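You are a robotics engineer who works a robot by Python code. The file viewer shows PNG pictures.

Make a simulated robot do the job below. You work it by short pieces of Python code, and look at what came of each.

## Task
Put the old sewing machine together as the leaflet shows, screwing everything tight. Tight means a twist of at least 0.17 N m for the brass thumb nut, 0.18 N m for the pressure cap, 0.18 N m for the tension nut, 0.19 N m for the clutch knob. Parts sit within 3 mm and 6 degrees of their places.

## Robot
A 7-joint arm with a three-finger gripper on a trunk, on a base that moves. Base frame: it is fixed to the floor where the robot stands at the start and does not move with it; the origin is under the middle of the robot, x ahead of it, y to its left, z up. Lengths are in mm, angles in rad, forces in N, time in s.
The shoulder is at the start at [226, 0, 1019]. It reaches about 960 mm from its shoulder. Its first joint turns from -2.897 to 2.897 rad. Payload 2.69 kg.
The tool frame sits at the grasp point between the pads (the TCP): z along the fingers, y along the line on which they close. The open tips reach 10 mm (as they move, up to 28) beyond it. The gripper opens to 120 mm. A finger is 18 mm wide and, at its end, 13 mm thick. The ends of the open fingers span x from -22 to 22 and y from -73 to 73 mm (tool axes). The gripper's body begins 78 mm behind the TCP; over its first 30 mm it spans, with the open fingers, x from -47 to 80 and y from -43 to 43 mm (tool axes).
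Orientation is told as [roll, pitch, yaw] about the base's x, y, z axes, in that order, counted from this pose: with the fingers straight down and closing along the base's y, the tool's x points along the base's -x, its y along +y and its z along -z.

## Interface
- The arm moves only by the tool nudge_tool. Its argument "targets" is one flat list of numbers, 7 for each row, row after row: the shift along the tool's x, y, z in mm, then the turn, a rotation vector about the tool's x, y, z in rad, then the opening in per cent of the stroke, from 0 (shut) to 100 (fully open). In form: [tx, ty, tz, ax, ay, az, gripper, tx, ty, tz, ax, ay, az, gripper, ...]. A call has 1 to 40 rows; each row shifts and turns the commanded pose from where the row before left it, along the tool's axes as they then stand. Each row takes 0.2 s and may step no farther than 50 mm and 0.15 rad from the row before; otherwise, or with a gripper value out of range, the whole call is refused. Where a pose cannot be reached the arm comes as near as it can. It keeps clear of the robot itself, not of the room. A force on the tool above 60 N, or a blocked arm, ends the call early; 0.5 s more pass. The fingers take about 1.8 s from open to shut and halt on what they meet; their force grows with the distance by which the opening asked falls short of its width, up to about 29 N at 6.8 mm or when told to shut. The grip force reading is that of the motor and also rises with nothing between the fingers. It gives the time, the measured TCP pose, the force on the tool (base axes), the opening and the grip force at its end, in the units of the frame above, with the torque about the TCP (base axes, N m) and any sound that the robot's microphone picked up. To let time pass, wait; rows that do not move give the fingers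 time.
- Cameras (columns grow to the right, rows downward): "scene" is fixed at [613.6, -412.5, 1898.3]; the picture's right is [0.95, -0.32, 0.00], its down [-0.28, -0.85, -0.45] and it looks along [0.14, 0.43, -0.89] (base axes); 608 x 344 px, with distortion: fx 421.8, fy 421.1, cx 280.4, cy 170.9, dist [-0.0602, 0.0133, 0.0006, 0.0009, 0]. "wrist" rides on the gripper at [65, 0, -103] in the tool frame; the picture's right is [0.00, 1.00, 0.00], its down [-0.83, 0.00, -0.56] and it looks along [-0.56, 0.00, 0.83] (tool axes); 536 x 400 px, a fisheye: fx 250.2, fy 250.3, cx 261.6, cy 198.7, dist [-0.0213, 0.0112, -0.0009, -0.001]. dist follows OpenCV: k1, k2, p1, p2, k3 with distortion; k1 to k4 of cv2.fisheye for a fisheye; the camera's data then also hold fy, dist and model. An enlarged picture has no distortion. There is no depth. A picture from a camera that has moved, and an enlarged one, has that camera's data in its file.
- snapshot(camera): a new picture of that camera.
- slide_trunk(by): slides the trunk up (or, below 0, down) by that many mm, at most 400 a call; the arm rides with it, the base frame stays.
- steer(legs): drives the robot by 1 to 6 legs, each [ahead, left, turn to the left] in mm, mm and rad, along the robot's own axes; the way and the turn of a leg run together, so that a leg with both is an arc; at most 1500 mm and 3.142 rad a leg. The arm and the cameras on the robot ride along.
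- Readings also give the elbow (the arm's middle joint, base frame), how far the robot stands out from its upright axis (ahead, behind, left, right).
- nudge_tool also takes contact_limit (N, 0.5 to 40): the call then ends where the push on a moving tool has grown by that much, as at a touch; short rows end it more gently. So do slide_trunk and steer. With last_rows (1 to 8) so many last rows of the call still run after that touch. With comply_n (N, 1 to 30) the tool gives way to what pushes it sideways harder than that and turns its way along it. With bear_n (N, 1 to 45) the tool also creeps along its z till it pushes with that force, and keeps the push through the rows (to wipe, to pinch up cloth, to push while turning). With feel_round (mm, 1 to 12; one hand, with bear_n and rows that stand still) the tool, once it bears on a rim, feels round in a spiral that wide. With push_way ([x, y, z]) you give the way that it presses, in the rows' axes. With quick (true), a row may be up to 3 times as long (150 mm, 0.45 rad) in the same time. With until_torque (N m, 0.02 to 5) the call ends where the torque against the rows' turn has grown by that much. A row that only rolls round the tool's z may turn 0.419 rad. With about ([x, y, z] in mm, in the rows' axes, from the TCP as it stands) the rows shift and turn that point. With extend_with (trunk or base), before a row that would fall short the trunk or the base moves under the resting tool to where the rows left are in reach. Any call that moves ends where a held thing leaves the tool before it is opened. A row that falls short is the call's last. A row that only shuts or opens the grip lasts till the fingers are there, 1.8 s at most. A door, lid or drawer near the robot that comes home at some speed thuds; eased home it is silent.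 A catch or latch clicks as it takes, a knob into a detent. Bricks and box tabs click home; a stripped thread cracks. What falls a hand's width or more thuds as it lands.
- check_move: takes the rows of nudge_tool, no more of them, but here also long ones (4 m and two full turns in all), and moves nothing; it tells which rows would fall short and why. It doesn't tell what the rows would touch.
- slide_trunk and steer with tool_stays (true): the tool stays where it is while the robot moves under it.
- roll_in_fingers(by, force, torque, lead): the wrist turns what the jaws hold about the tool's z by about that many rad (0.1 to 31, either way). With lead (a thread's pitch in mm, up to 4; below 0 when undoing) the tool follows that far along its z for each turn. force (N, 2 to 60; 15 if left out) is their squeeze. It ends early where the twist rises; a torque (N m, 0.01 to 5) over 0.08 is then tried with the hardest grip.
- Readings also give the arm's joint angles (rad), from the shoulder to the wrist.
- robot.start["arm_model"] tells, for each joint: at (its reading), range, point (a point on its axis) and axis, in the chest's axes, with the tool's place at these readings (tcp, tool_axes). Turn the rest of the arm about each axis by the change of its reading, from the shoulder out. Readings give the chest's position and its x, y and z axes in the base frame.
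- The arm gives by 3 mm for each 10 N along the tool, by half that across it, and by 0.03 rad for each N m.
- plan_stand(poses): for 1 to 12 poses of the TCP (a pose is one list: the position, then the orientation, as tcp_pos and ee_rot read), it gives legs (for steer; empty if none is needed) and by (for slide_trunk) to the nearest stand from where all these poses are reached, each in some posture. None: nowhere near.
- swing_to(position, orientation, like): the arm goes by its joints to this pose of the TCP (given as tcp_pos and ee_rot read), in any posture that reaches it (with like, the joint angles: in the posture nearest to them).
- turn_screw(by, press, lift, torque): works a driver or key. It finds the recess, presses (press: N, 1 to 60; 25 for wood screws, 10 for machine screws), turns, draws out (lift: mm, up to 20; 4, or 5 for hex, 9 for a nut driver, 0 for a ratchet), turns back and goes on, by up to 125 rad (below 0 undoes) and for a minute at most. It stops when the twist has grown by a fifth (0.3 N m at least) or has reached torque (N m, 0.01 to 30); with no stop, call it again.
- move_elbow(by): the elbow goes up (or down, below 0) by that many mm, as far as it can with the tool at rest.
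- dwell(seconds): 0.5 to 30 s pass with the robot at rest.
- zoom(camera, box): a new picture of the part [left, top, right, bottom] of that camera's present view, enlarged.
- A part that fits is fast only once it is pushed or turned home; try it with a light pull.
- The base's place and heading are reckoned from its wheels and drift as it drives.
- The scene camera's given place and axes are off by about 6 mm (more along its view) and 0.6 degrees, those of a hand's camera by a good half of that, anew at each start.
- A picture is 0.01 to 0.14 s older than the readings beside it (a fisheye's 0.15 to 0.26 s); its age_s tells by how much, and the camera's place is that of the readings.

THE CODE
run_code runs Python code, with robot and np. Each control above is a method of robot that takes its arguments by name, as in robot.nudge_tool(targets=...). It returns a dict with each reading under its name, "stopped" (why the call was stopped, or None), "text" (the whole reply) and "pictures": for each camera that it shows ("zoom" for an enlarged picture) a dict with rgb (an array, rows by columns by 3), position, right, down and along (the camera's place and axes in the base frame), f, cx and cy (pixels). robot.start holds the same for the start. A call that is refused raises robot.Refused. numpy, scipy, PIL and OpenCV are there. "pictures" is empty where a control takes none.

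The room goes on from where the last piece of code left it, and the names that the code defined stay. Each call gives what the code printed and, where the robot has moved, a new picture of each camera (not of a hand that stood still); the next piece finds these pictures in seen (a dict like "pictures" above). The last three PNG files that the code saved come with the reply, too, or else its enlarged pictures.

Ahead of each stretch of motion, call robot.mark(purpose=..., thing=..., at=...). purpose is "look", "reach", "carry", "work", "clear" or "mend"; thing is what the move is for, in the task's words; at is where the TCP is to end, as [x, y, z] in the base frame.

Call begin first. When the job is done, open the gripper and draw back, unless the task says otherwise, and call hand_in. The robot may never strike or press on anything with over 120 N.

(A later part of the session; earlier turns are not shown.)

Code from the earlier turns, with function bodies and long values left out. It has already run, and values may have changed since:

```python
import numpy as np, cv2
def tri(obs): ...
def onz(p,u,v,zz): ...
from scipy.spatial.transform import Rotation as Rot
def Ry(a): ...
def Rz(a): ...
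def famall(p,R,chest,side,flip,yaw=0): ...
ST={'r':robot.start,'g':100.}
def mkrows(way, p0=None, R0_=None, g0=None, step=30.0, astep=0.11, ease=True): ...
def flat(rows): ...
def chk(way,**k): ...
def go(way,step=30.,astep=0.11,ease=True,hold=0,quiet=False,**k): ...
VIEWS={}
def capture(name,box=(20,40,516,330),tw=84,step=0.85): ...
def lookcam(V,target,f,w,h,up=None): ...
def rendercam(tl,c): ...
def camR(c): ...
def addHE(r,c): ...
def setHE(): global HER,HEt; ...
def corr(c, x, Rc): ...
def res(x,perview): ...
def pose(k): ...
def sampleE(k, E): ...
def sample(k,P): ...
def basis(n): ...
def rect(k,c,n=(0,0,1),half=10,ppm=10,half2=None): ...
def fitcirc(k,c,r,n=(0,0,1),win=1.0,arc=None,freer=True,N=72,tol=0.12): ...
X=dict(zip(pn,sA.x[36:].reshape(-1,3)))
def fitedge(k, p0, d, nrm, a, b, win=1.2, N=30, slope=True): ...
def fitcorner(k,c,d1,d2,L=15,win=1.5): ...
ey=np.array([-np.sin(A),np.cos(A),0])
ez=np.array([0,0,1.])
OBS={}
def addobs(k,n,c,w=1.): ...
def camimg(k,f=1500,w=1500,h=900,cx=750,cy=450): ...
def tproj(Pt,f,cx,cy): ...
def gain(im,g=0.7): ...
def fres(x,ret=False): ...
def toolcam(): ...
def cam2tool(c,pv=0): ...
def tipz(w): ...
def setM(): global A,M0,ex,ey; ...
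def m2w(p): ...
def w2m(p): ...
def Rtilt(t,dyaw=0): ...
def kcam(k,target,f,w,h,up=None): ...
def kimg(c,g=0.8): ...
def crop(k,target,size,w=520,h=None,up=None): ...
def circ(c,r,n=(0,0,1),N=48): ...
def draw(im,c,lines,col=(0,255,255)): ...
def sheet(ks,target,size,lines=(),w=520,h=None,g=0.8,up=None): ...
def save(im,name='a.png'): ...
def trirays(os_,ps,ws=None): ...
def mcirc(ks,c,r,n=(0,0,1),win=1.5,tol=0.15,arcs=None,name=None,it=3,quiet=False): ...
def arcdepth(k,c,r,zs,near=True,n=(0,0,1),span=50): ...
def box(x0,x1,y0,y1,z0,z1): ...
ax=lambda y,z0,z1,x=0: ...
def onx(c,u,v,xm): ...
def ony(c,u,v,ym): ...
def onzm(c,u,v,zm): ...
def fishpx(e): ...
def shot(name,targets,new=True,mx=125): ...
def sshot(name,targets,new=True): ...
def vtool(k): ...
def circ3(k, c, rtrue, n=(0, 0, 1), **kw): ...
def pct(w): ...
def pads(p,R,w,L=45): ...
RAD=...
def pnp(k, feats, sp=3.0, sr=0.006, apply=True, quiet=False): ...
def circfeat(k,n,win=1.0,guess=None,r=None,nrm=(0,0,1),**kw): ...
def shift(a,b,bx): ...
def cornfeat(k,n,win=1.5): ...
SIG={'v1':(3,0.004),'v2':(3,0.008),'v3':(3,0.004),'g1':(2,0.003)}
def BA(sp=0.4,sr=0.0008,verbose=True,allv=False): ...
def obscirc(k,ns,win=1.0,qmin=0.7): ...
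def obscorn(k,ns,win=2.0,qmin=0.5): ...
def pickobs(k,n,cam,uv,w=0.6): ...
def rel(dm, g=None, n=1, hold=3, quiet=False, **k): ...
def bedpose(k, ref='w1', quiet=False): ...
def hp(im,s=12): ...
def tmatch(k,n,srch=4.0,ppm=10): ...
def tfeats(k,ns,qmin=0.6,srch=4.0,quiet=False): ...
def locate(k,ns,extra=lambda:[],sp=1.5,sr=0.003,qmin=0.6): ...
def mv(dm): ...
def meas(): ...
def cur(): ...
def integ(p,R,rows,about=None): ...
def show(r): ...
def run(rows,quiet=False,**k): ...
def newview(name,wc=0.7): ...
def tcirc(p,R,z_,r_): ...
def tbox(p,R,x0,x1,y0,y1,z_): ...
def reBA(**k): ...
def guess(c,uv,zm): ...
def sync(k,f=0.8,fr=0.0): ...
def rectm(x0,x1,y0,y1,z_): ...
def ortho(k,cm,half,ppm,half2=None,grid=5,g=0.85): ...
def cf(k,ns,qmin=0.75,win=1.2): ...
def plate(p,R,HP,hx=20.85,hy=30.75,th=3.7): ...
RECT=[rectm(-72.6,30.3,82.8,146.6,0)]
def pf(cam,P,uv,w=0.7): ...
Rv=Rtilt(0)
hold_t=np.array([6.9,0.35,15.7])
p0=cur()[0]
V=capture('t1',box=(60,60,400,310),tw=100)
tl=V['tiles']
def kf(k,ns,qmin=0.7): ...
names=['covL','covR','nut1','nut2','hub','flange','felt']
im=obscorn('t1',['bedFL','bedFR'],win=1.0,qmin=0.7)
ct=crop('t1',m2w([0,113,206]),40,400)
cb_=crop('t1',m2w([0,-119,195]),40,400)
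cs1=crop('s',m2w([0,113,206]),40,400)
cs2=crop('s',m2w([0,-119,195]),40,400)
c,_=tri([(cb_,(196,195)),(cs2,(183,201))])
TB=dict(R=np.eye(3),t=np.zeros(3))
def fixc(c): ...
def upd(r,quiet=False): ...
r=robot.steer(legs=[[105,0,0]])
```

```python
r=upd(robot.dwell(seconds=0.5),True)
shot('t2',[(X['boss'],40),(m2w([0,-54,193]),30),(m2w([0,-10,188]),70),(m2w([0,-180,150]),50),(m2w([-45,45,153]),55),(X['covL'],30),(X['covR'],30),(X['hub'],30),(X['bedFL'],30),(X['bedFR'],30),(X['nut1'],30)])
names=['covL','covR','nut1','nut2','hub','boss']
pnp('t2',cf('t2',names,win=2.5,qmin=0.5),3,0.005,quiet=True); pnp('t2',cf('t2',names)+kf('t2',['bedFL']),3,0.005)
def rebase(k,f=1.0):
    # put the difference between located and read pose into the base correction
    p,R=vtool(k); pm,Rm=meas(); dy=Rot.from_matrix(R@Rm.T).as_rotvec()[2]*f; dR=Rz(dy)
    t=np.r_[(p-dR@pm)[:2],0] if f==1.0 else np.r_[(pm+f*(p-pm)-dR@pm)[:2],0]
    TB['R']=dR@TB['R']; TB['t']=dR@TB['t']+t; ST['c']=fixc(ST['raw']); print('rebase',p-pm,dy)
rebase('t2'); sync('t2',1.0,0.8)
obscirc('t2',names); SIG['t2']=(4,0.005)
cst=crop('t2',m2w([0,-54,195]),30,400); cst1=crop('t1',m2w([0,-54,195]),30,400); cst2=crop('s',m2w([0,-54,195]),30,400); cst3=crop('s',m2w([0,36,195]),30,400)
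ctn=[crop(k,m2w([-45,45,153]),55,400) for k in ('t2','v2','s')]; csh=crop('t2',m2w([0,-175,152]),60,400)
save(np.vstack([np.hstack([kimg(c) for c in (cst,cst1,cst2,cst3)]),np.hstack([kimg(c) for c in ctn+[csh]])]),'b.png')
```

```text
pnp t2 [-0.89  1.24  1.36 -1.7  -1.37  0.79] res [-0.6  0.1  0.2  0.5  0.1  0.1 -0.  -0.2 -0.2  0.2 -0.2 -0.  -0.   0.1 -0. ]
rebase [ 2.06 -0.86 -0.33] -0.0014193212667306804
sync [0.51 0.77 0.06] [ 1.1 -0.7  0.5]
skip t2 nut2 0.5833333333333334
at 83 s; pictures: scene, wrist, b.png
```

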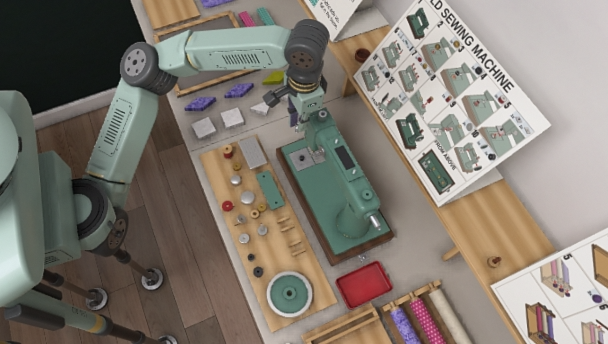

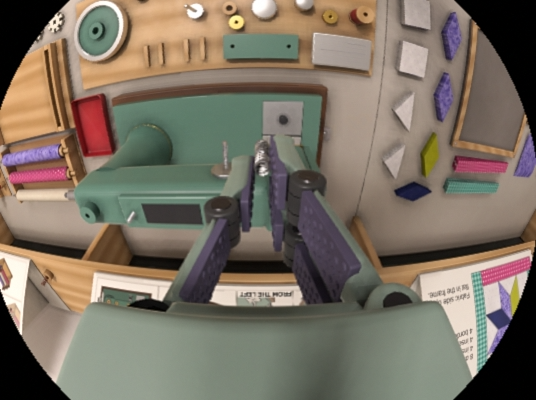

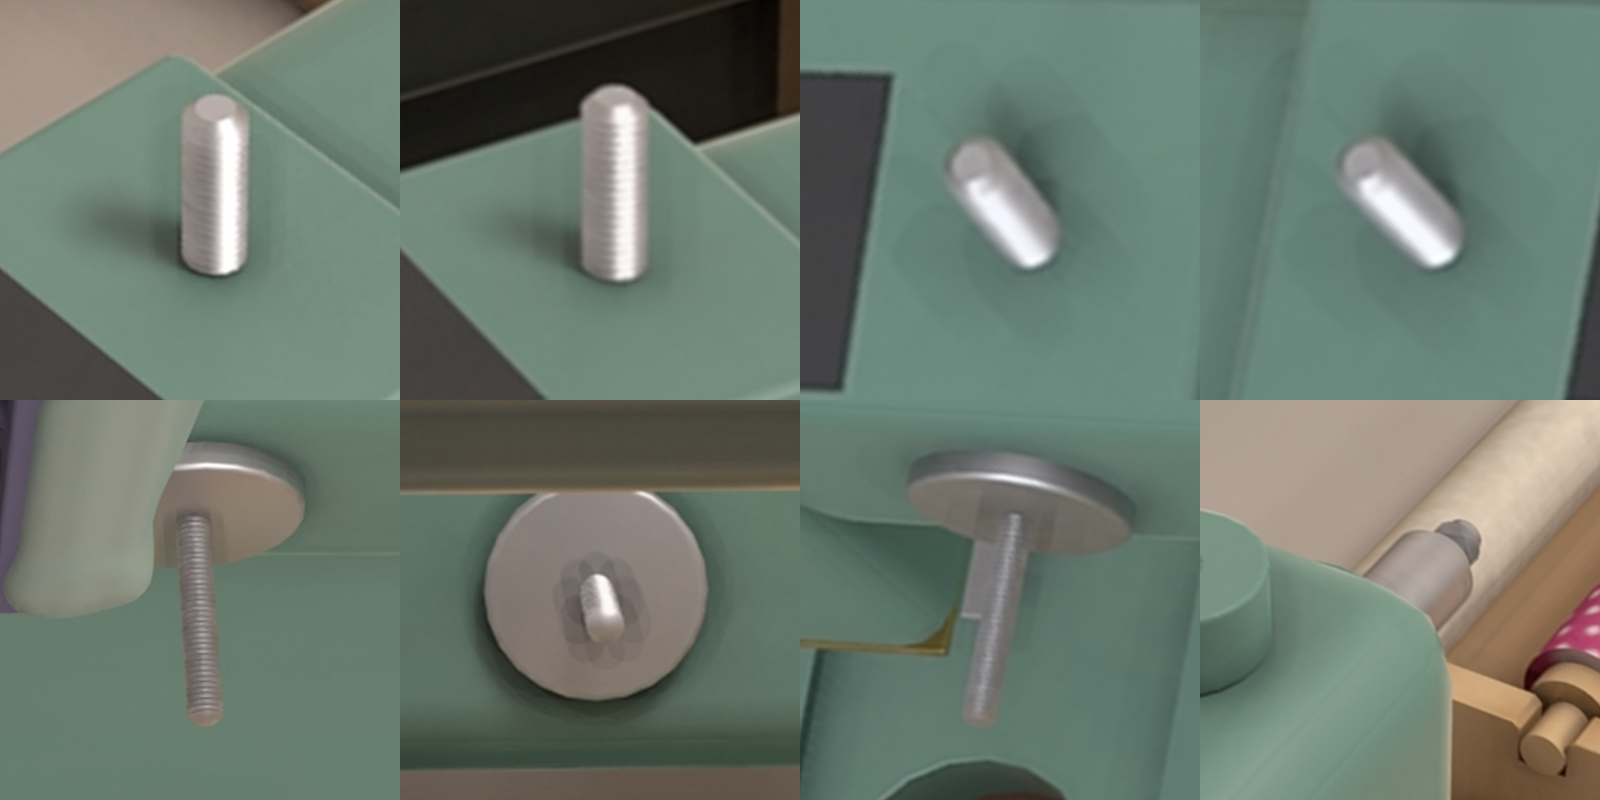

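```python
X['stud2'],e_=tri([(cst,(214,108)),(cst1,(214,93)),(cst2,(171,159))]); print(w2m(X['stud2']),e_,w2m(tri([(cst,(214,251)),(cst1,(215,263)),(cst2,(227,236))])[0]))
X['stud1']=onz(cst3,161,159,X['stud2'][2]); print(w2m(X['stud1']))
hb=hold_t+[0,0,32.6]; pt=X['tube']+5*ez-Rv@hb; pm=w2m(pt); print(pm)
r=go([(m2w([-20,110,274]),Rv,None,26),(pt+ez*4,Rv,None,14),(pt,Rv,None,6)],hold=3)
shot('t3',[(X['tube']+10*ez,50),(X['stud1'],30),(X['stud2'],30),(X['boss'],30),(m2w([-78,115,0]),90),(X['bedFL'],30)]); sshot('s18',[X['tube']])
p,R=vtool('t3'); L=[circ(p+R@hold_t,4.7),circ(p+R@hb,4.7),circ(X['tube'],5.52),circ(X['tube'],9.83)]
save(sheet(['t3','s18'],X['tube']+12*ez,55,L,w=750)[0],'a.png')
```

```text
[ -0.61 -54.82 204.31] [0.18 0.11 0.12] [ -0.87 -54.73 189.7 ]
[ -0.53  35.29 204.31]
[  6.15 111.84 262.44]
t 84.8 cmd m [  6.2 111.8 262.4] read-cmd [0.1 0.1 0.3] [ 1. -1.  1.] F [-0.5, 0.4, -0.2] T [0.0, -0.03, 0.02] w 9.8 gf 18.7 stop None
  q [-0.763, 1.984, 1.367, 1.018, 1.306, 1.95, 2.697] elbow [590.5, 201.3, 1176.1] chest z 1023.6
  | mean force: [0.46, 0.12, -0.33]
at 85 s; pictures: scene, wrist, a.png
```

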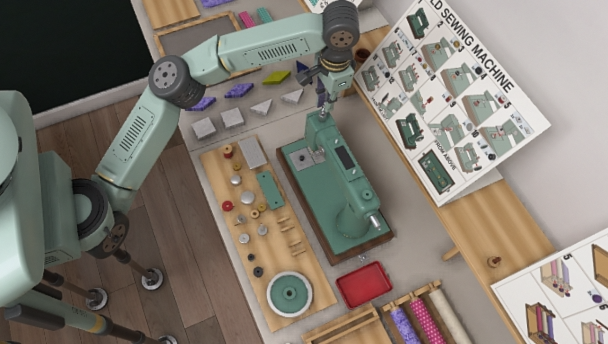

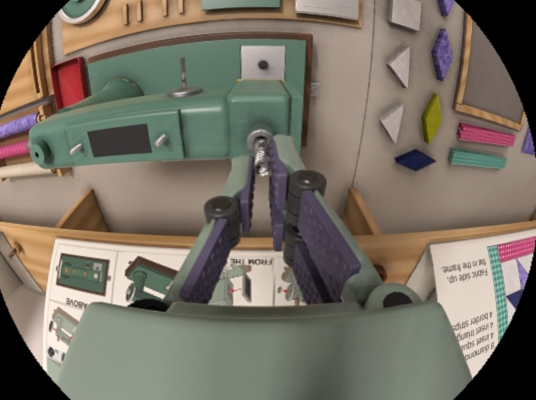

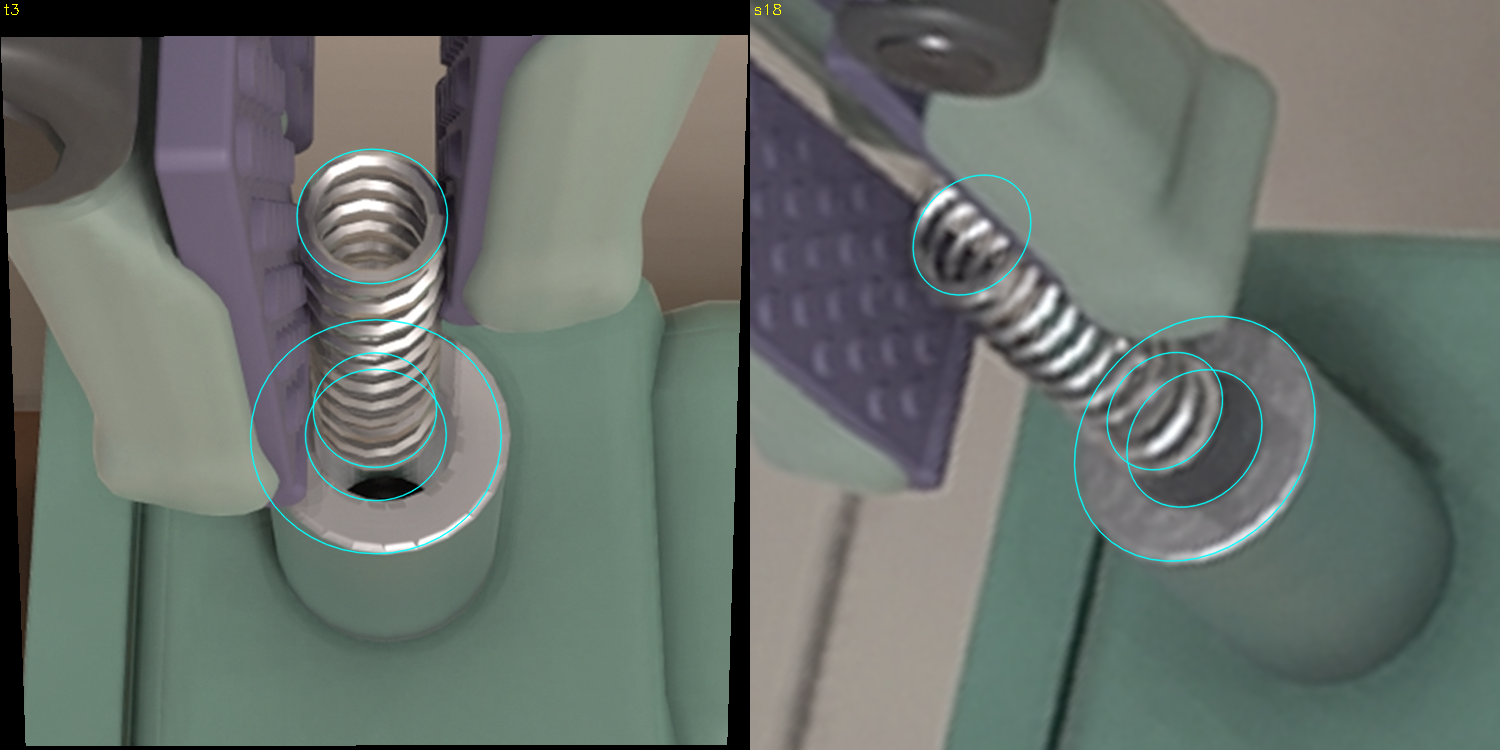

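```python
RAD['tubeO']=9.83; X['tubeO']=X['tube']
for n in ('stud1','stud2'): RAD[n]=1.45
ft,q=circfeat('t3','tubeO',1.0,arc=(-70,130),freer=False); print(q)
fe=[ft[:3]+(None,)]+cf('t3',['boss'])+kf('t3',['bedFL'])+tfeats('t3',['sFL','sFR'],0.7)
pnp('t3',fe,1.2,0.003); sync('t3',0.9,0.5); p,R=vtool('t3')
i1,cs=sheet(['t3'],X['stud1'],14,[circ(X['stud1'],1.45)],w=280); i2,_=sheet(['t3'],X['stud2'],14,[circ(X['stud2'],1.45)],w=280)
print('bottom',w2m(p+R@hb)-w2m(X['tube']),arcdepth('t3',p+R@hold_t,4.6,(-36,-28)))
d=w2m(X['tube'])-w2m(p+R@hb); R=cur()[1]; g=ST['g']
r=run([[*(R.T@mv([d[0],d[1],-2.5])),0,0,0,g]]+[[0,0,4,0,0,0,g]]*4+[[0,0,2.5,0,0,0,g]],contact_limit=3)
shot('t4',[(X['tube']+5*ez,50)]); sshot('s19',[X['tube']])
save(np.hstack([sheet(['t4','s19'],X['tube']+5*ez,55,[],w=560)[0],np.vstack([i1,i2])]),'b.png')
```

```text
0.9166666666666666
[('sFL', 0), ('sFR', 0.76)]
pnp t3 [ 0.53 -0.19  0.33  0.78 -0.09  0.62] res [ 0.1  0.1  0.   0.1 -0.1  0.1  0.2  0.2  0.1 -0.4 -0.1 -0.1]
sync [ 0.06  0.63 -0.17] [ 1.2 -0.1  0.7]
bottom [0.07 0.69 4.83] [(-30.6, 9.2), (-28.95, 6.5), (-33.7, 5.4)]
t 86.4 cmd m [  6.1 111.7 241.3] read-cmd [ 1.8 -1.9  0. ] [ 2. -1.  0.] F [-0.5, 0.0, 0.2] T [0.01, 0.0, 0.01] w 9.8 gf 17.6 stop None
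  q [-0.784, 1.955, 1.37, 1.077, 1.311, 1.918, 2.67] elbow [587.4, 209.4, 1161.4] chest z 1023.6
at 86 s; pictures: scene, wrist, b.png
```

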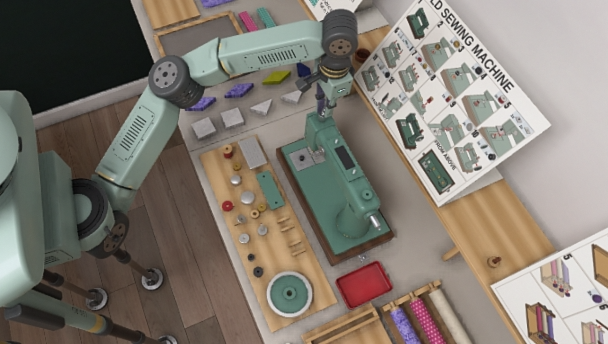

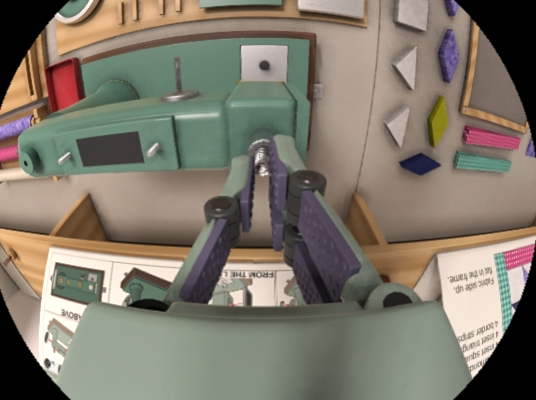

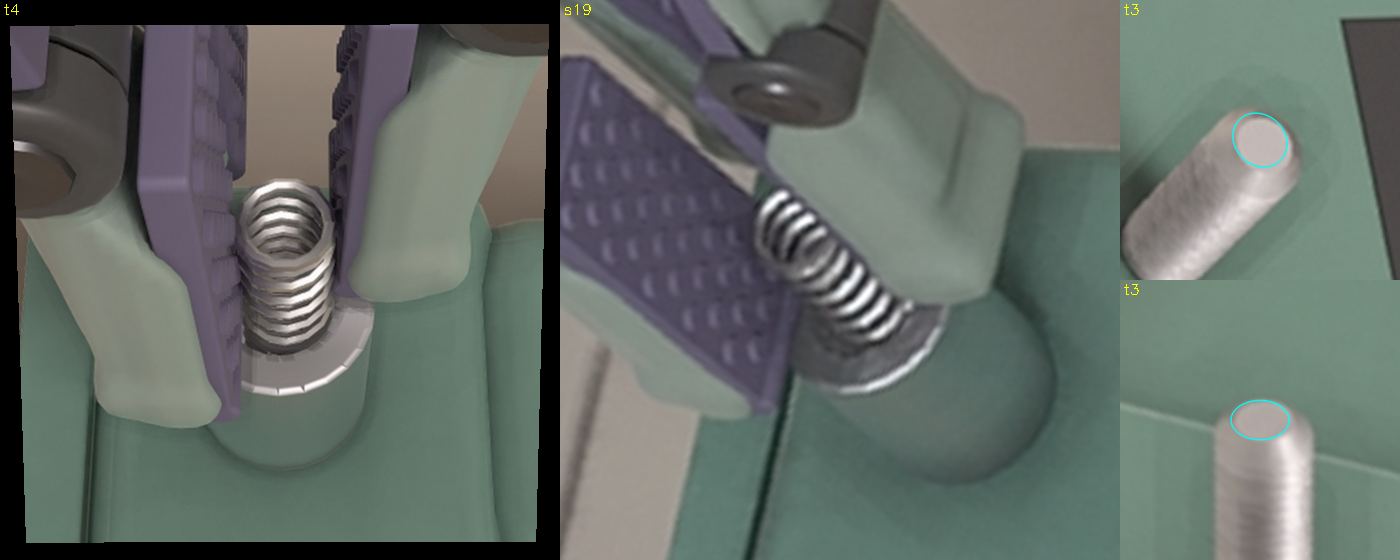

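```python
g=pct(20); r=run([[0,0,2.5,0,0,0,ST['g']],[0,0,0,0,0,0,g]],quiet=True)
cc_=(X['covL']+X['covR'])/2; Rc9=Rtilt(0,np.pi/2); pg=cc_-4.7*ez-Rc9@[0,0.3,tipz(42)]; pm=w2m(pg); print(pm); g=pct(53); p0=cur()[0]
robot.mark(purpose='reach',thing='top cover',at=pg.round().tolist())
way=[(p0+ez*24,Rv,None,16),(m2w([-110,100,258]),Rtilt(0,0.45),g,34),(m2w([-155,84,120]),Rtilt(0,1.3),g,38),(pg+ez*35,Rc9,g,30),(pg+ez*8,Rc9,g,13)]
chk(way,astep=0.14); r=go(way,astep=0.14,hold=3)
shot('cv1',[(cc_,150),(X['nut2'],30),(X['nut1'],30),(X['flange'],35)]); sshot('s20',[X['tube']])
pnp('cv1',cf('cv1',['covL','covR','nut2','flange'],win=2,qmin=0.5),2,0.004,quiet=True); pnp('cv1',cf('cv1',['covL','covR','nut2','nut1','flange']),2,0.004); sync('cv1',0.9,0.5); p,R=vtool('cv1'); print(R.T@(cc_-4.7*ez-p))
save(np.hstack([ortho('cv1',w2m(cc_),70,7.5,35),sheet(['s20'],X['tube'],55,[],w=526)[0]]),'a.png')
```

```text
[-158.99   79.97  -14.87]
every row is in reach
t 91.6 cmd m [-159.    80.    -6.9] read-cmd [ 1.  -0.4  1.2] [-2.  0. -4.] F [-0.5, -0.1, -0.1] T [0.03, -0.01, 0.02] w 53.9 gf 0.0 stop None
  q [-1.197, 1.82, 1.655, 2.07, 1.389, 1.377, 0.634] elbow [490.0, 313.8, 1110.4] chest z 1023.1
  | mean force: [-0.18, 0.12, -0.3]
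pnp cv1 [-0.12 -0.69 -0.1   1.65 -0.35 -1.67] res [ 0.1  0.2 -0.   0.1 -0.2 -0.1 -0.1 -0.2  0.1 -0.1  0.   0.1 -0.4]
sync [ 1.22 -1.24  0.78] [-3.4 -1.  -2.9]
[-1.36  1.55 36.65]
at 92 s; pictures: scene, wrist, a.png
```

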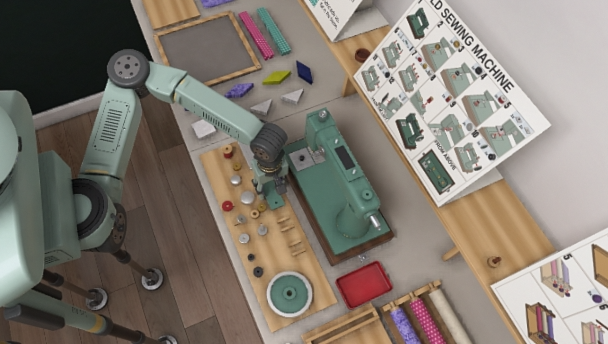

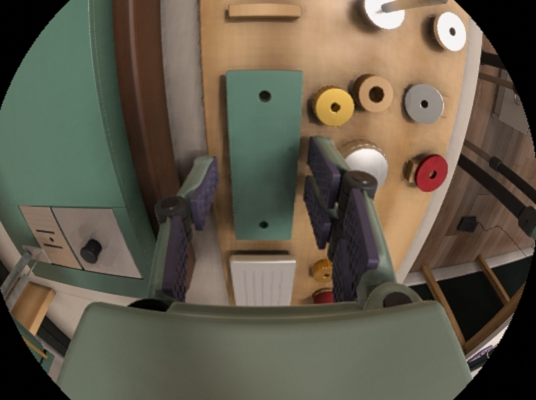

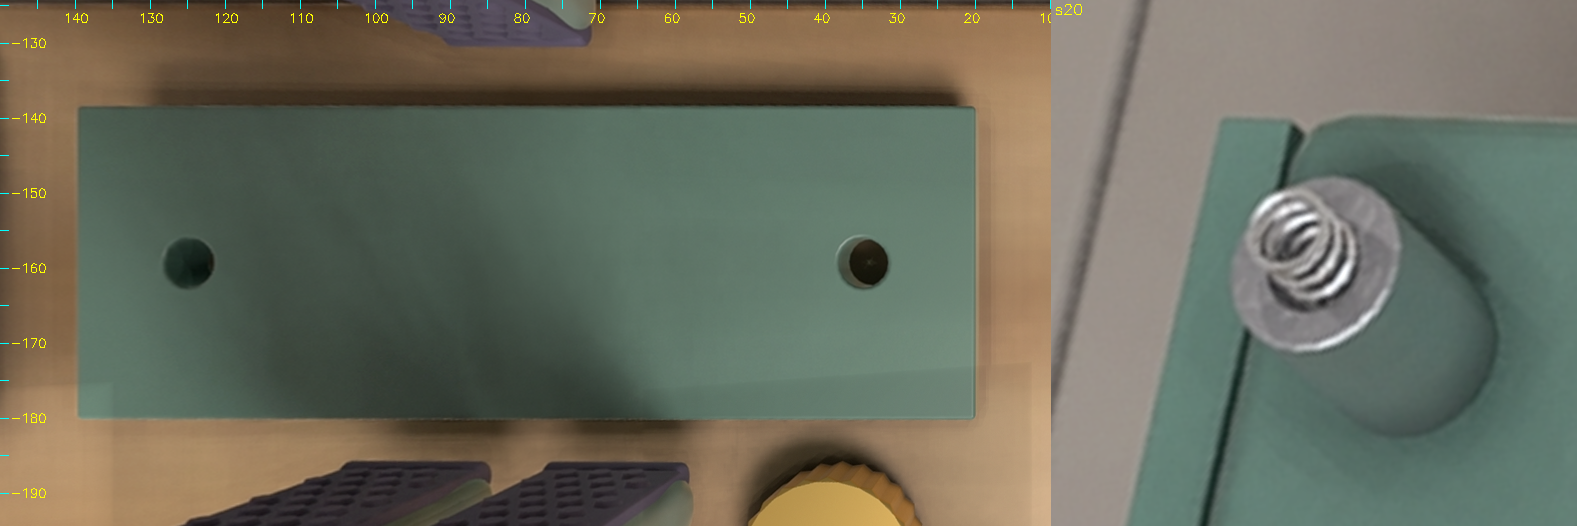

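```python
obscirc('cv1',['covL','covR','nut2','nut1','flange','felt']); SIG['cv1']=(2,0.003)
shot('cv1',[(m2w([-160,205,-38]),110),(X['disc1'],45),(X['felt'],45),(m2w([-30,115,0]),110)],new=False)
d=R.T@(cc_-4.7*ez-p)-[0,0.3,tipz(42)]; g=pct(35.5)
r=run([[*(d*0.6),0,0,0,pct(50)],[*(d*0.4),0,0,0,pct(47)],[0,0,0,0,0,0,g],[0,0,0,0,0,0,g]])
assert r['grasp_force']>10 and r['gripper_width']>38
p0=cur()[0]; mid=(X['stud1']+X['stud2'])/2; hc_t=np.array([0,0.3,tipz(42)-4.7])
pt=mid+ez*(8+3.5)-Rc9@hc_t; pm=w2m(pt); print(pm)
robot.mark(purpose='carry',thing='top cover',at=(pt-18*ez).round().tolist())
way=[(p0+ez*15,Rc9,None,12),(m2w([-150,60,150]),Rc9,None,38),(m2w([-125,25,252]),Rc9,None,38),(m2w([-15,pm[1],256]),Rc9,None,32),(pt+ez*5,Rc9,None,14),(pt,Rc9,None,7)]
chk(way); r=go(way,hold=3)
shot('cv2',[(X['stud2']+ez*8,50),(X['stud1']+ez*8,45),(X['boss'],35),(X['tube'],35),(m2w([-45,45,153]),50)]); sshot('s21',[X['stud1'],X['stud2']])
p,R=vtool('cv2'); hs=[p+R@(hc_t+[sx,0,0]) for sx in (-44.93,44.93)]
L=[circ(h,3.39) for h in hs]+[circ(X[n],1.45) for n in ('stud1','stud2')]+[circ(X['boss'],3.22)]
save(np.vstack([np.hstack([sheet([k],X[n]+6*ez,45,L,w=450)[0] for n in ('stud1','stud2','boss')]) for k in ('cv2','s21')]),'b.png')
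```

```text
skip cv1 nut2 0.6388888888888888
skip cv1 felt 0.0
t 93.3 cmd m [-159.1   80.2  -14.9] read-cmd [-0.7 -0.9 -0.7] [-1.  2. -0.] F [-0.3, -0.3, 0.1] T [-0.01, 0.04, 0.02] w 41.9 gf 22.3 stop None
  q [-1.201, 1.808, 1.674, 2.079, 1.408, 1.365, 0.63] elbow [490.4, 313.3, 1105.6] chest z 1023.1
  | mean force: [-0.12, -0.12, -0.23]
[ -0.27  -9.76 238.99]
every row is in reach
t 97.0 cmd m [ -0.3  -9.8 239. ] read-cmd [1.2 0.2 0.2] [-1.  0. -2.] F [1.2, -0.3, -0.8] T [0.01, 0.01, -0.02] w 41.9 gf 22.6 stop None
  q [-0.621, 2.026, 1.478, 1.127, 1.185, 1.836, 0.899] elbow [611.8, 160.8, 1183.2] chest z 1023.1
  | mean force: [-0.52, -0.36, -0.86]
at 97 s; pictures: scene, wrist, b.png
```

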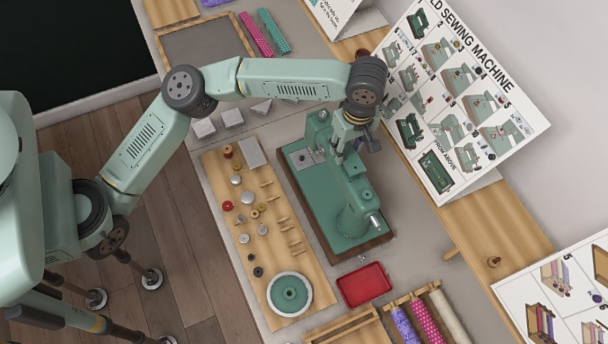

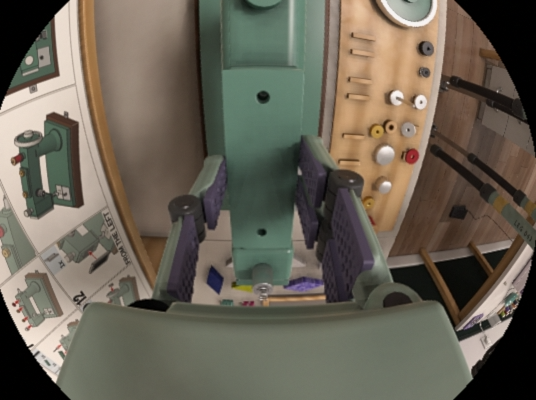

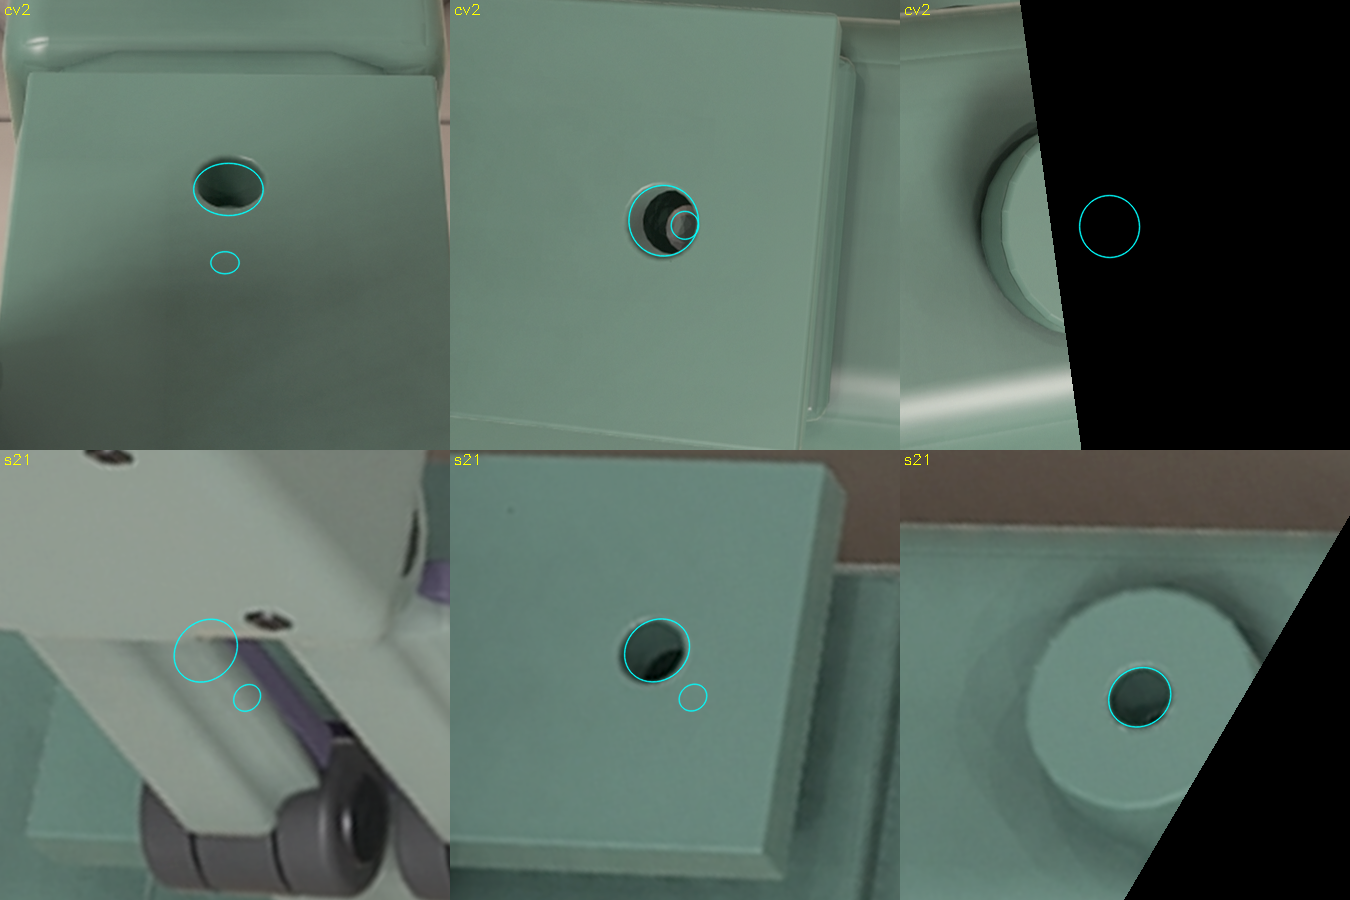

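```python
R=cur()[1]; g=ST['g']
r=run([[*(R.T@mv([0.1,-0.4,-2.5])),0,0,0,g]]+[[0,0,4,0,0,0,g]]*3+[[0,0,2,0,0,0,g]]*3,contact_limit=3.5)
shot('cv3',[(X['stud2'],50),(X['stud1'],45)]); sshot('s22',[X['stud2']])
save(np.hstack([sheet([k],X[n]-5*ez,55,[],w=450)[0] for k,n in (('cv3','stud1'),('cv3','stud2'),('s22','stud2'))]),'a.png')
```

```text
t 99.2 cmd m [  1.1 -10.6 219.9] read-cmd [0. 0. 0.] [0. 0. 0.] F [-0.1, 0.3, 0.4] T [0.02, 0.01, 0.06] w 41.9 gf 22.5 stop stopped in row 7: the force on the tool changed by as much as was asked; the commanded pose now lies on the row's line, as far along as the tool got
  q [-0.637, 2.002, 1.485, 1.173, 1.194, 1.805, 0.88] elbow [614.5, 162.3, 1176.2] chest z 1023.1
  | stopped in row 7: the force on the tool changed by as much as was asked; the commanded pose now lies on the row's line, as far along as the tool got
at 99 s; pictures: scene, wrist, a.png
```

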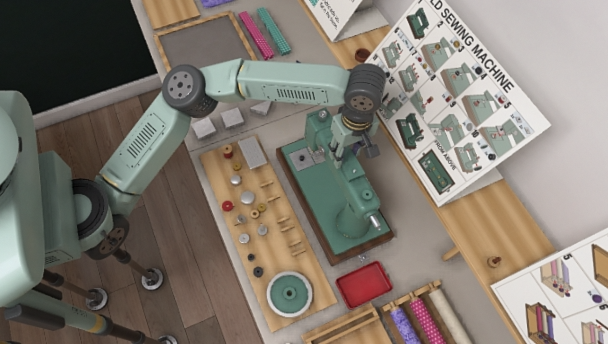

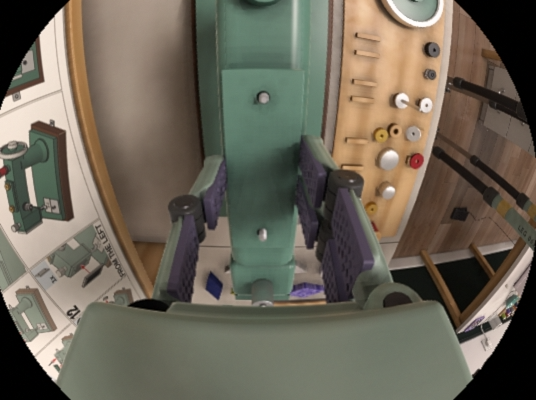

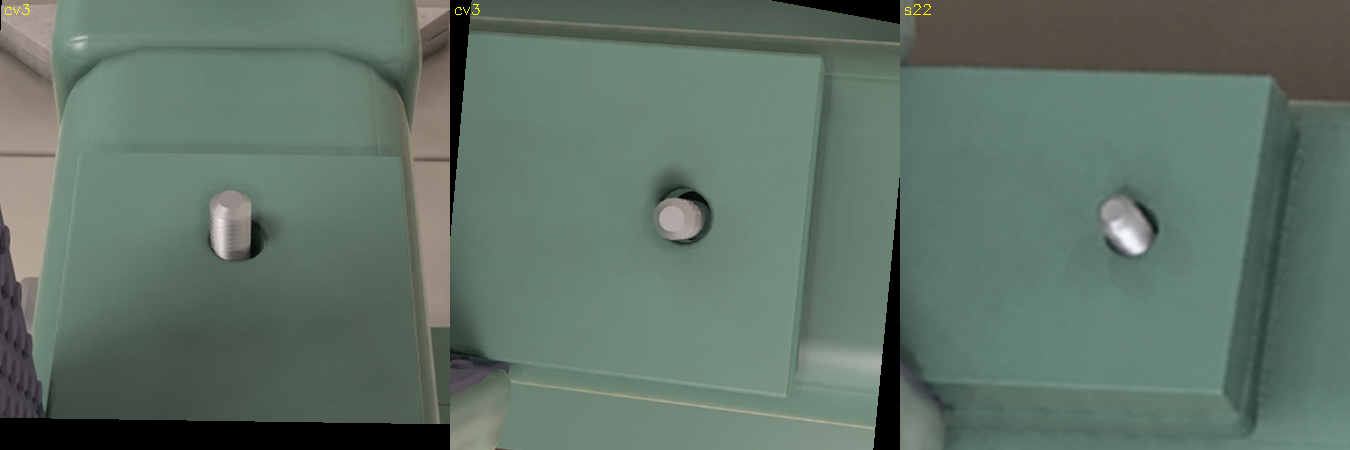

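```python
ST['cmd']=(m2w([0.3,-10.3,219.9]),cur()[1])
robot.mark(purpose='clear',thing='top cover',at=(cur()[0]+20*ez).round().tolist())
r=run([[0,0,0,0,0,0,pct(49)]],quiet=True); p0=cur()[0]
pg=X['flange']+3.5*ez-Rc9@[6.5,0.3,tipz(6)]; pm=w2m(pg); print(pm); g=pct(22)
robot.mark(purpose='reach',thing='spool pin',at=pg.round().tolist())
way=[(p0+ez*26,Rc9,None,16),(m2w([-125,-14,240]),Rc9,pct(35),34),(m2w([-215,-18,100]),Rc9,g,40),(pg+ez*62,Rc9,g,28),(pg+ez*14,Rc9,g,24),(pg+ez*3,Rc9,g,10)]
chk(way); r=go(way,hold=3)
shot('q1',[(X['flange']+8*ez,55),(X['pin'],25),(X['disc2'],35),(X['nut2'],30),(X['tspring'],30),(X['tnut'],40),(X['disc1'],45)])
names=['flange','disc2','nut2','tspring','tnut']
pnp('q1',cf('q1',names,win=2,qmin=0.5),2,0.004,quiet=True); pnp('q1',cf('q1',names),2,0.004); sync('q1',0.9,0.5); p,R=vtool('q1'); print(R.T@(X['flange']+3.5*ez-p))
save(sheet(['q1'],X['flange']+20*ez,80,[circ(X['flange'],13),circ(X['pin'],1.4)]+pads(p,R,r['gripper_width']),w=600,up=ey)[0],'b.png')
```

```text
[-226.88  -18.45  -10.16]
every row is in reach
t 103.7 cmd m [-226.9  -18.4   -7.2] read-cmd [-0.  -0.6 -0.4] [3. 2. 1.] F [0.2, 1.3, 0.0] T [-0.01, 0.01, 0.01] w 22.3 gf 0.1 stop None
  q [-1.051, 1.768, 1.592, 2.283, 1.435, 1.431, 0.253] elbow [536.4, 287.8, 1092.6] chest z 1024.6
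  | mean force: [0.1, -0.15, 0.27]
pnp q1 [ 1.05  1.32  0.39  3.19  0.43 -2.55] res [-0.8  2.   0.3  5.9 -0.3 -1.8 -0.2  1.1  0.2 -0.4]
sync [-1.11  0.34 -0.18] [0.4 0.4 3.8]
[ 6.86 -0.79 29.12]
at 104 s; pictures: scene, wrist, b.png
```

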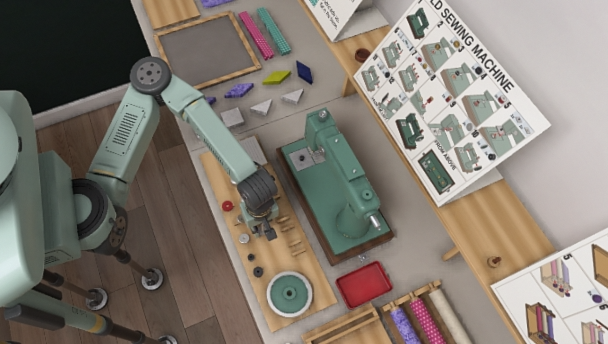

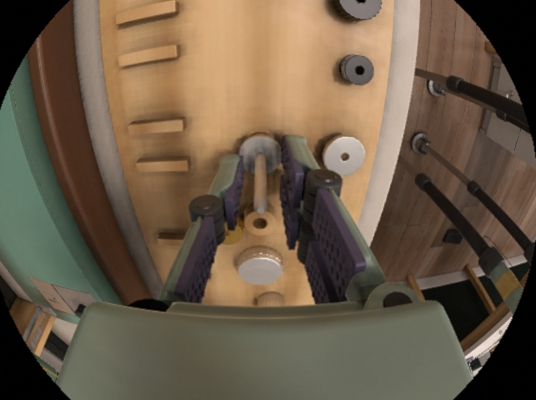

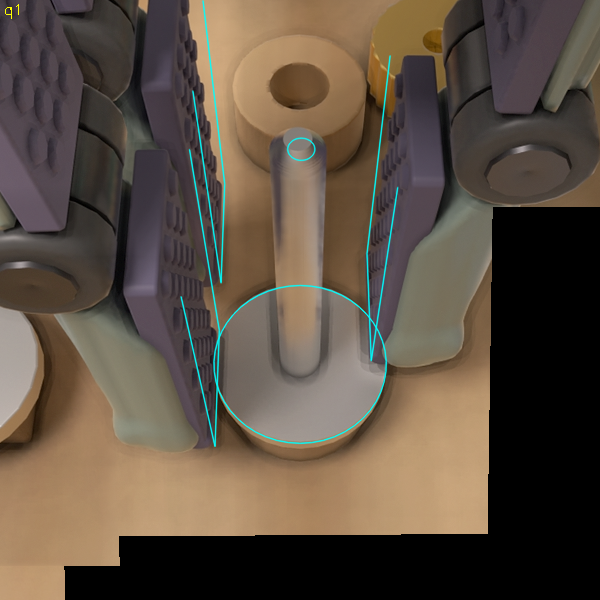

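```python
mcirc(['v1','v2','c1','n1'],X['pin'],1.45,win=0.5,tol=0.08,name='pin'); RAD['pin']=1.45
mcirc(['p1','c1','v1','cv1'],X['tnut'],2.85,win=0.6); 
cam=crop('q1',X['pin'],12,360,up=ey); cam2=crop('q1',X['tspring'],26,360,up=ey); cam3=crop('q1',X['flange'],32,360,up=ey); cam4=crop('q1',X['disc2'],12,360,up=ey)
save(np.hstack([draw(kimg(c),c,[circ(X[n],RAD[n])]) for c,n in ((cam,'pin'),(cam2,'tspring'),(cam3,'flange'),(cam4,'disc2'))]),'a.png')
```

```text
pin m [-226.75  -25.09   14.32] r 1.43 [('v1', np.float64(1.52), np.float64(0.94), np.float64(0.45)), ('v2', np.float64(1.5), np.float64(0.97), np.float64(0.19)), ('c1', np.float64(1.19), np.float64(0.5), np.float64(0.41)), ('n1', np.float64(1.52), np.float64(0.93), np.float64(0.22))]
None m [-281.11 -124.88  -42.02] r 2.86 [('p1', np.float64(2.82), np.float64(1.0), np.float64(0.1)), ('c1', np.float64(2.86), np.float64(1.0), np.float64(0.07)), ('v1', np.float64(2.9), np.float64(0.92), np.float64(0.07)), ('cv1', np.float64(2.86), np.float64(0.0), np.float64(0.04))]
at 104 s; pictures: a.png
```

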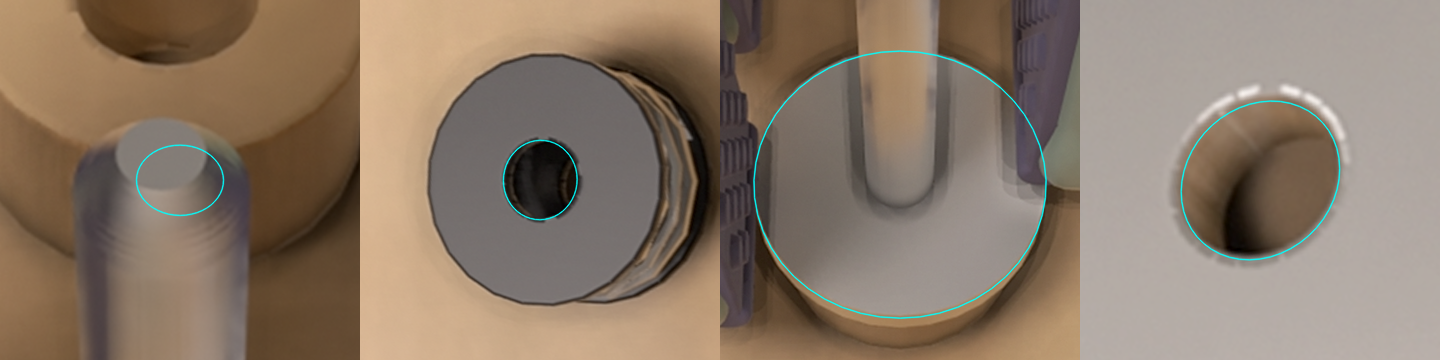

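```python
for k_ in [k for k in OBS if k[1]=='pin']: del OBS[k_]
X['pin']=X['flange']+54.8*ez
r=run([[0.3,-1.1,2.6,0,0,0,pct(13)],[0,0,0,0,0,0,0],[0,0,0,0,0,0,0]])
shot('q2',[(X['flange']+8*ez,55),(X['pin'],25),(X['disc2'],35),(X['tspring'],30)]); pnp('q2',cf('q2',['disc2','tspring']),0.6,0.002); p,R=vtool('q2')
c,r_,q=fitcirc('q2',X['flange'],12.98,win=0.8); hf=R.T@(c-p); print(hf,r_,q)
assert r['gripper_width']>3
p0=cur()[0]; pt=X['boss']+ez*(3+11+5)-Rc9@hf; pm=w2m(pt); print(pm)
robot.mark(purpose='carry',thing='spool pin',at=(pt-16*ez).round().tolist())
way=[(p0+ez*16,Rc9,None,8),(m2w([-205,-35,140]),Rc9,None,38),(m2w([-130,-75,258]),Rc9,None,38),(m2w([-15,pm[1],262]),Rc9,None,32),(pt+ez*5,Rc9,None,14),(pt,Rc9,None,7)]
chk(way); r=go(way,hold=3)
shot('q3',[(X['boss']+ez*12,55),(X['stud2'],30),(X['stud1'],30),(m2w([0,-175,152]),60),(X['bedFR'],30)]); sshot('s23',[X['boss']])
p,R=vtool('q3'); c=p+R@hf
L=[circ(c,12.98),circ(c-3*ez,12.98),circ(c-14*ez,3),circ(X['boss'],3.22),circ(X['boss'],11.95)]
save(np.hstack([sheet(['q3'],X['boss']+12*ez,55,L,w=700,up=ey)[0],sheet(['s23'],X['boss']+12*ez,55,L,w=700)[0]]),'b.png')
```

```text
t 104.8 cmd m [-226.8  -18.4   -9.9] read-cmd [ 0.7 -1.6  0.3] [3. 3. 1.] F [-0.6, 0.9, 0.2] T [-0.03, -0.02, -0.03] w 5.9 gf 27.8 stop None
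  q [-1.047, 1.765, 1.599, 2.278, 1.44, 1.428, 0.253] elbow [539.4, 289.1, 1093.6] chest z 1024.6
  | mean force: [0.29, -0.39, 0.23]
pnp q2 [ 0.37  0.63  0.96 -0.59 -0.54  1.62] res [-0.5 -0.5  0.1  0.6  0.7  0.1]
[ 6.11  0.52 29.92] 13.256579146191832 0.5277777777777778
[  -0.27 -111.68  245.25]
every row is in reach
t 108.9 cmd m [  -0.3 -111.7  245.3] read-cmd [ 2.2  0.1 -1.1] [3. 2. 4.] F [-0.1, -0.2, -0.2] T [0.01, -0.02, -0.01] w 5.9 gf 27.8 stop None
  q [-0.372, 2.014, 1.491, 0.991, 1.232, 1.874, 0.784] elbow [644.4, 86.1, 1180.1] chest z 1024.6
  | mean force: [0.49, 0.13, -0.44]
at 109 s; pictures: scene, wrist, b.png
```

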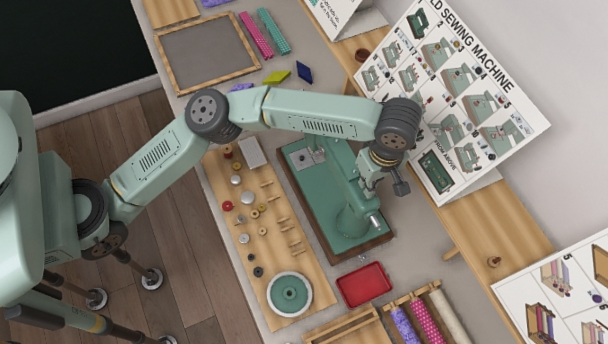

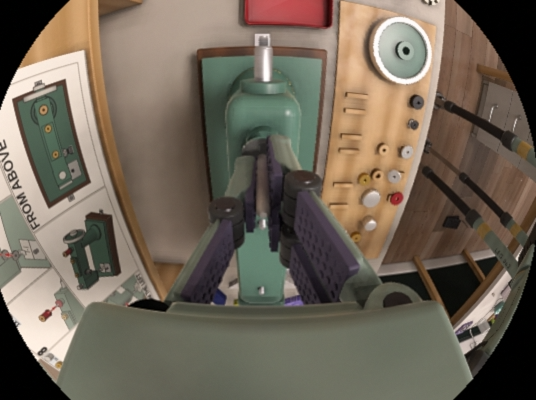

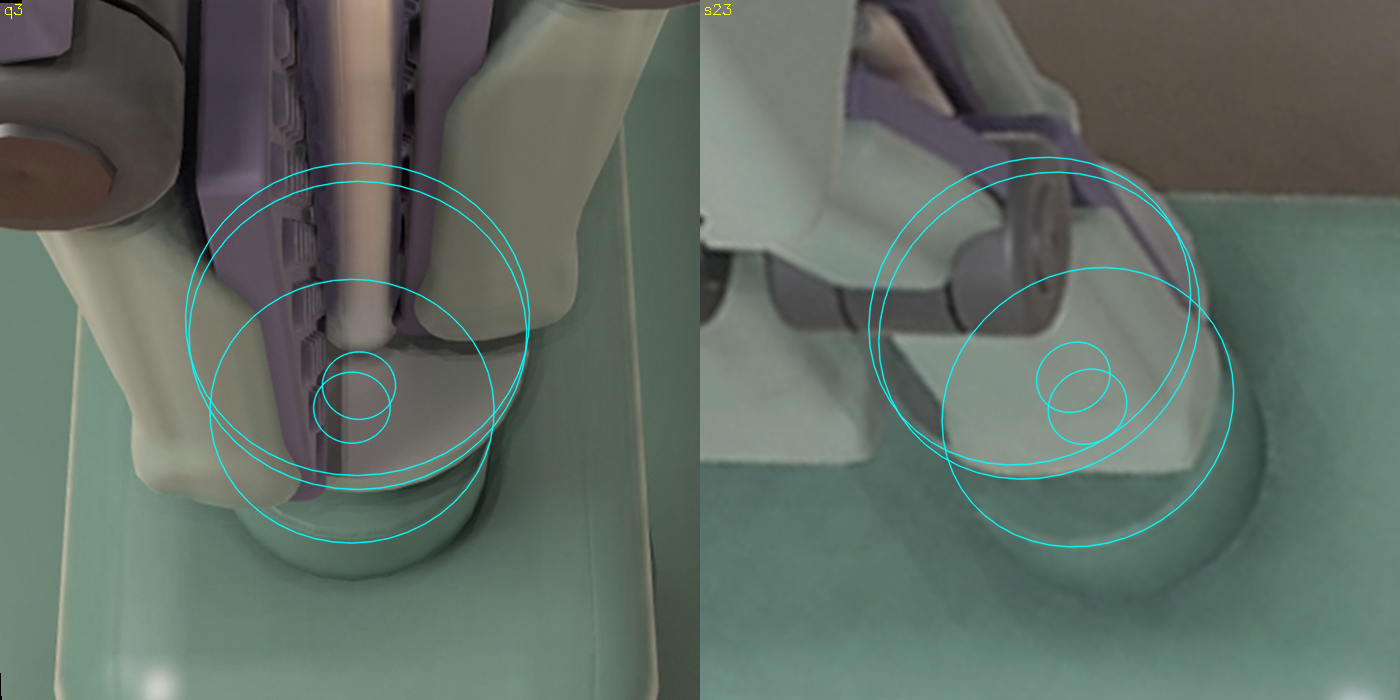

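```python
shot('q3',[(X['hub'],30),(X['disc2'],30),(X['nut2'],30)],new=False)
RAD['bossO']=11.95; X['bossO']=X['boss']
cam=crop('q3',X['stud1'],14,280,up=ey)
ft,q=circfeat('q3','bossO',0.9,arc=(-40,25),freer=False); print(q)
fe=cf('q3',['hub','disc2','nut2','stud1'],win=1.0,qmin=0.6)
pnp('q3',fe+([ft[:3]+(None,)] if q>0.6 else []),1.2,0.003); p,R=vtool('q3'); sync('q3',0.9,0.5)
c=p+R@hf; c2_,r_,q=fitcirc('q3',c,12.98,win=0.7,arc=(-80,10),freer=False); print('flange',w2m(c)-w2m(X['boss']),w2m(c2_)-w2m(X['boss']),q)
L=[circ(c,12.98),circ(c-3*ez,12.98),circ(X['boss'],11.95),circ(X['boss']-12*ez,11.95)]
save(np.hstack([sheet(['q3'],X['boss']+8*ez,42,L,w=600,up=ey)[0],sheet(['s23'],X['boss']+8*ez,42,L,w=600)[0],sheet(['q3'],X['stud1'],30,[circ(X['stud1'],1.45)],w=600,up=ey)[0]]),'a.png')
```

```text
0.9027777777777778
pnp q3 [ 1.62  0.47 -0.98  2.17 -1.49  1.01] res [ 0.   0.2  0.2 -0.  -0.3 -0.1  0.1 -0.4 -0.1 -0.7  0.4 -0.2  0.5 -0.  -0. ]
sync [ 0.74 -0.32 -0.18] [0.9 1.1 2.4]
flange [ 0.72 -0.29 18.81] [ 0.97 -0.47 18.81] 0.8055555555555556
at 109 s; pictures: a.png
```

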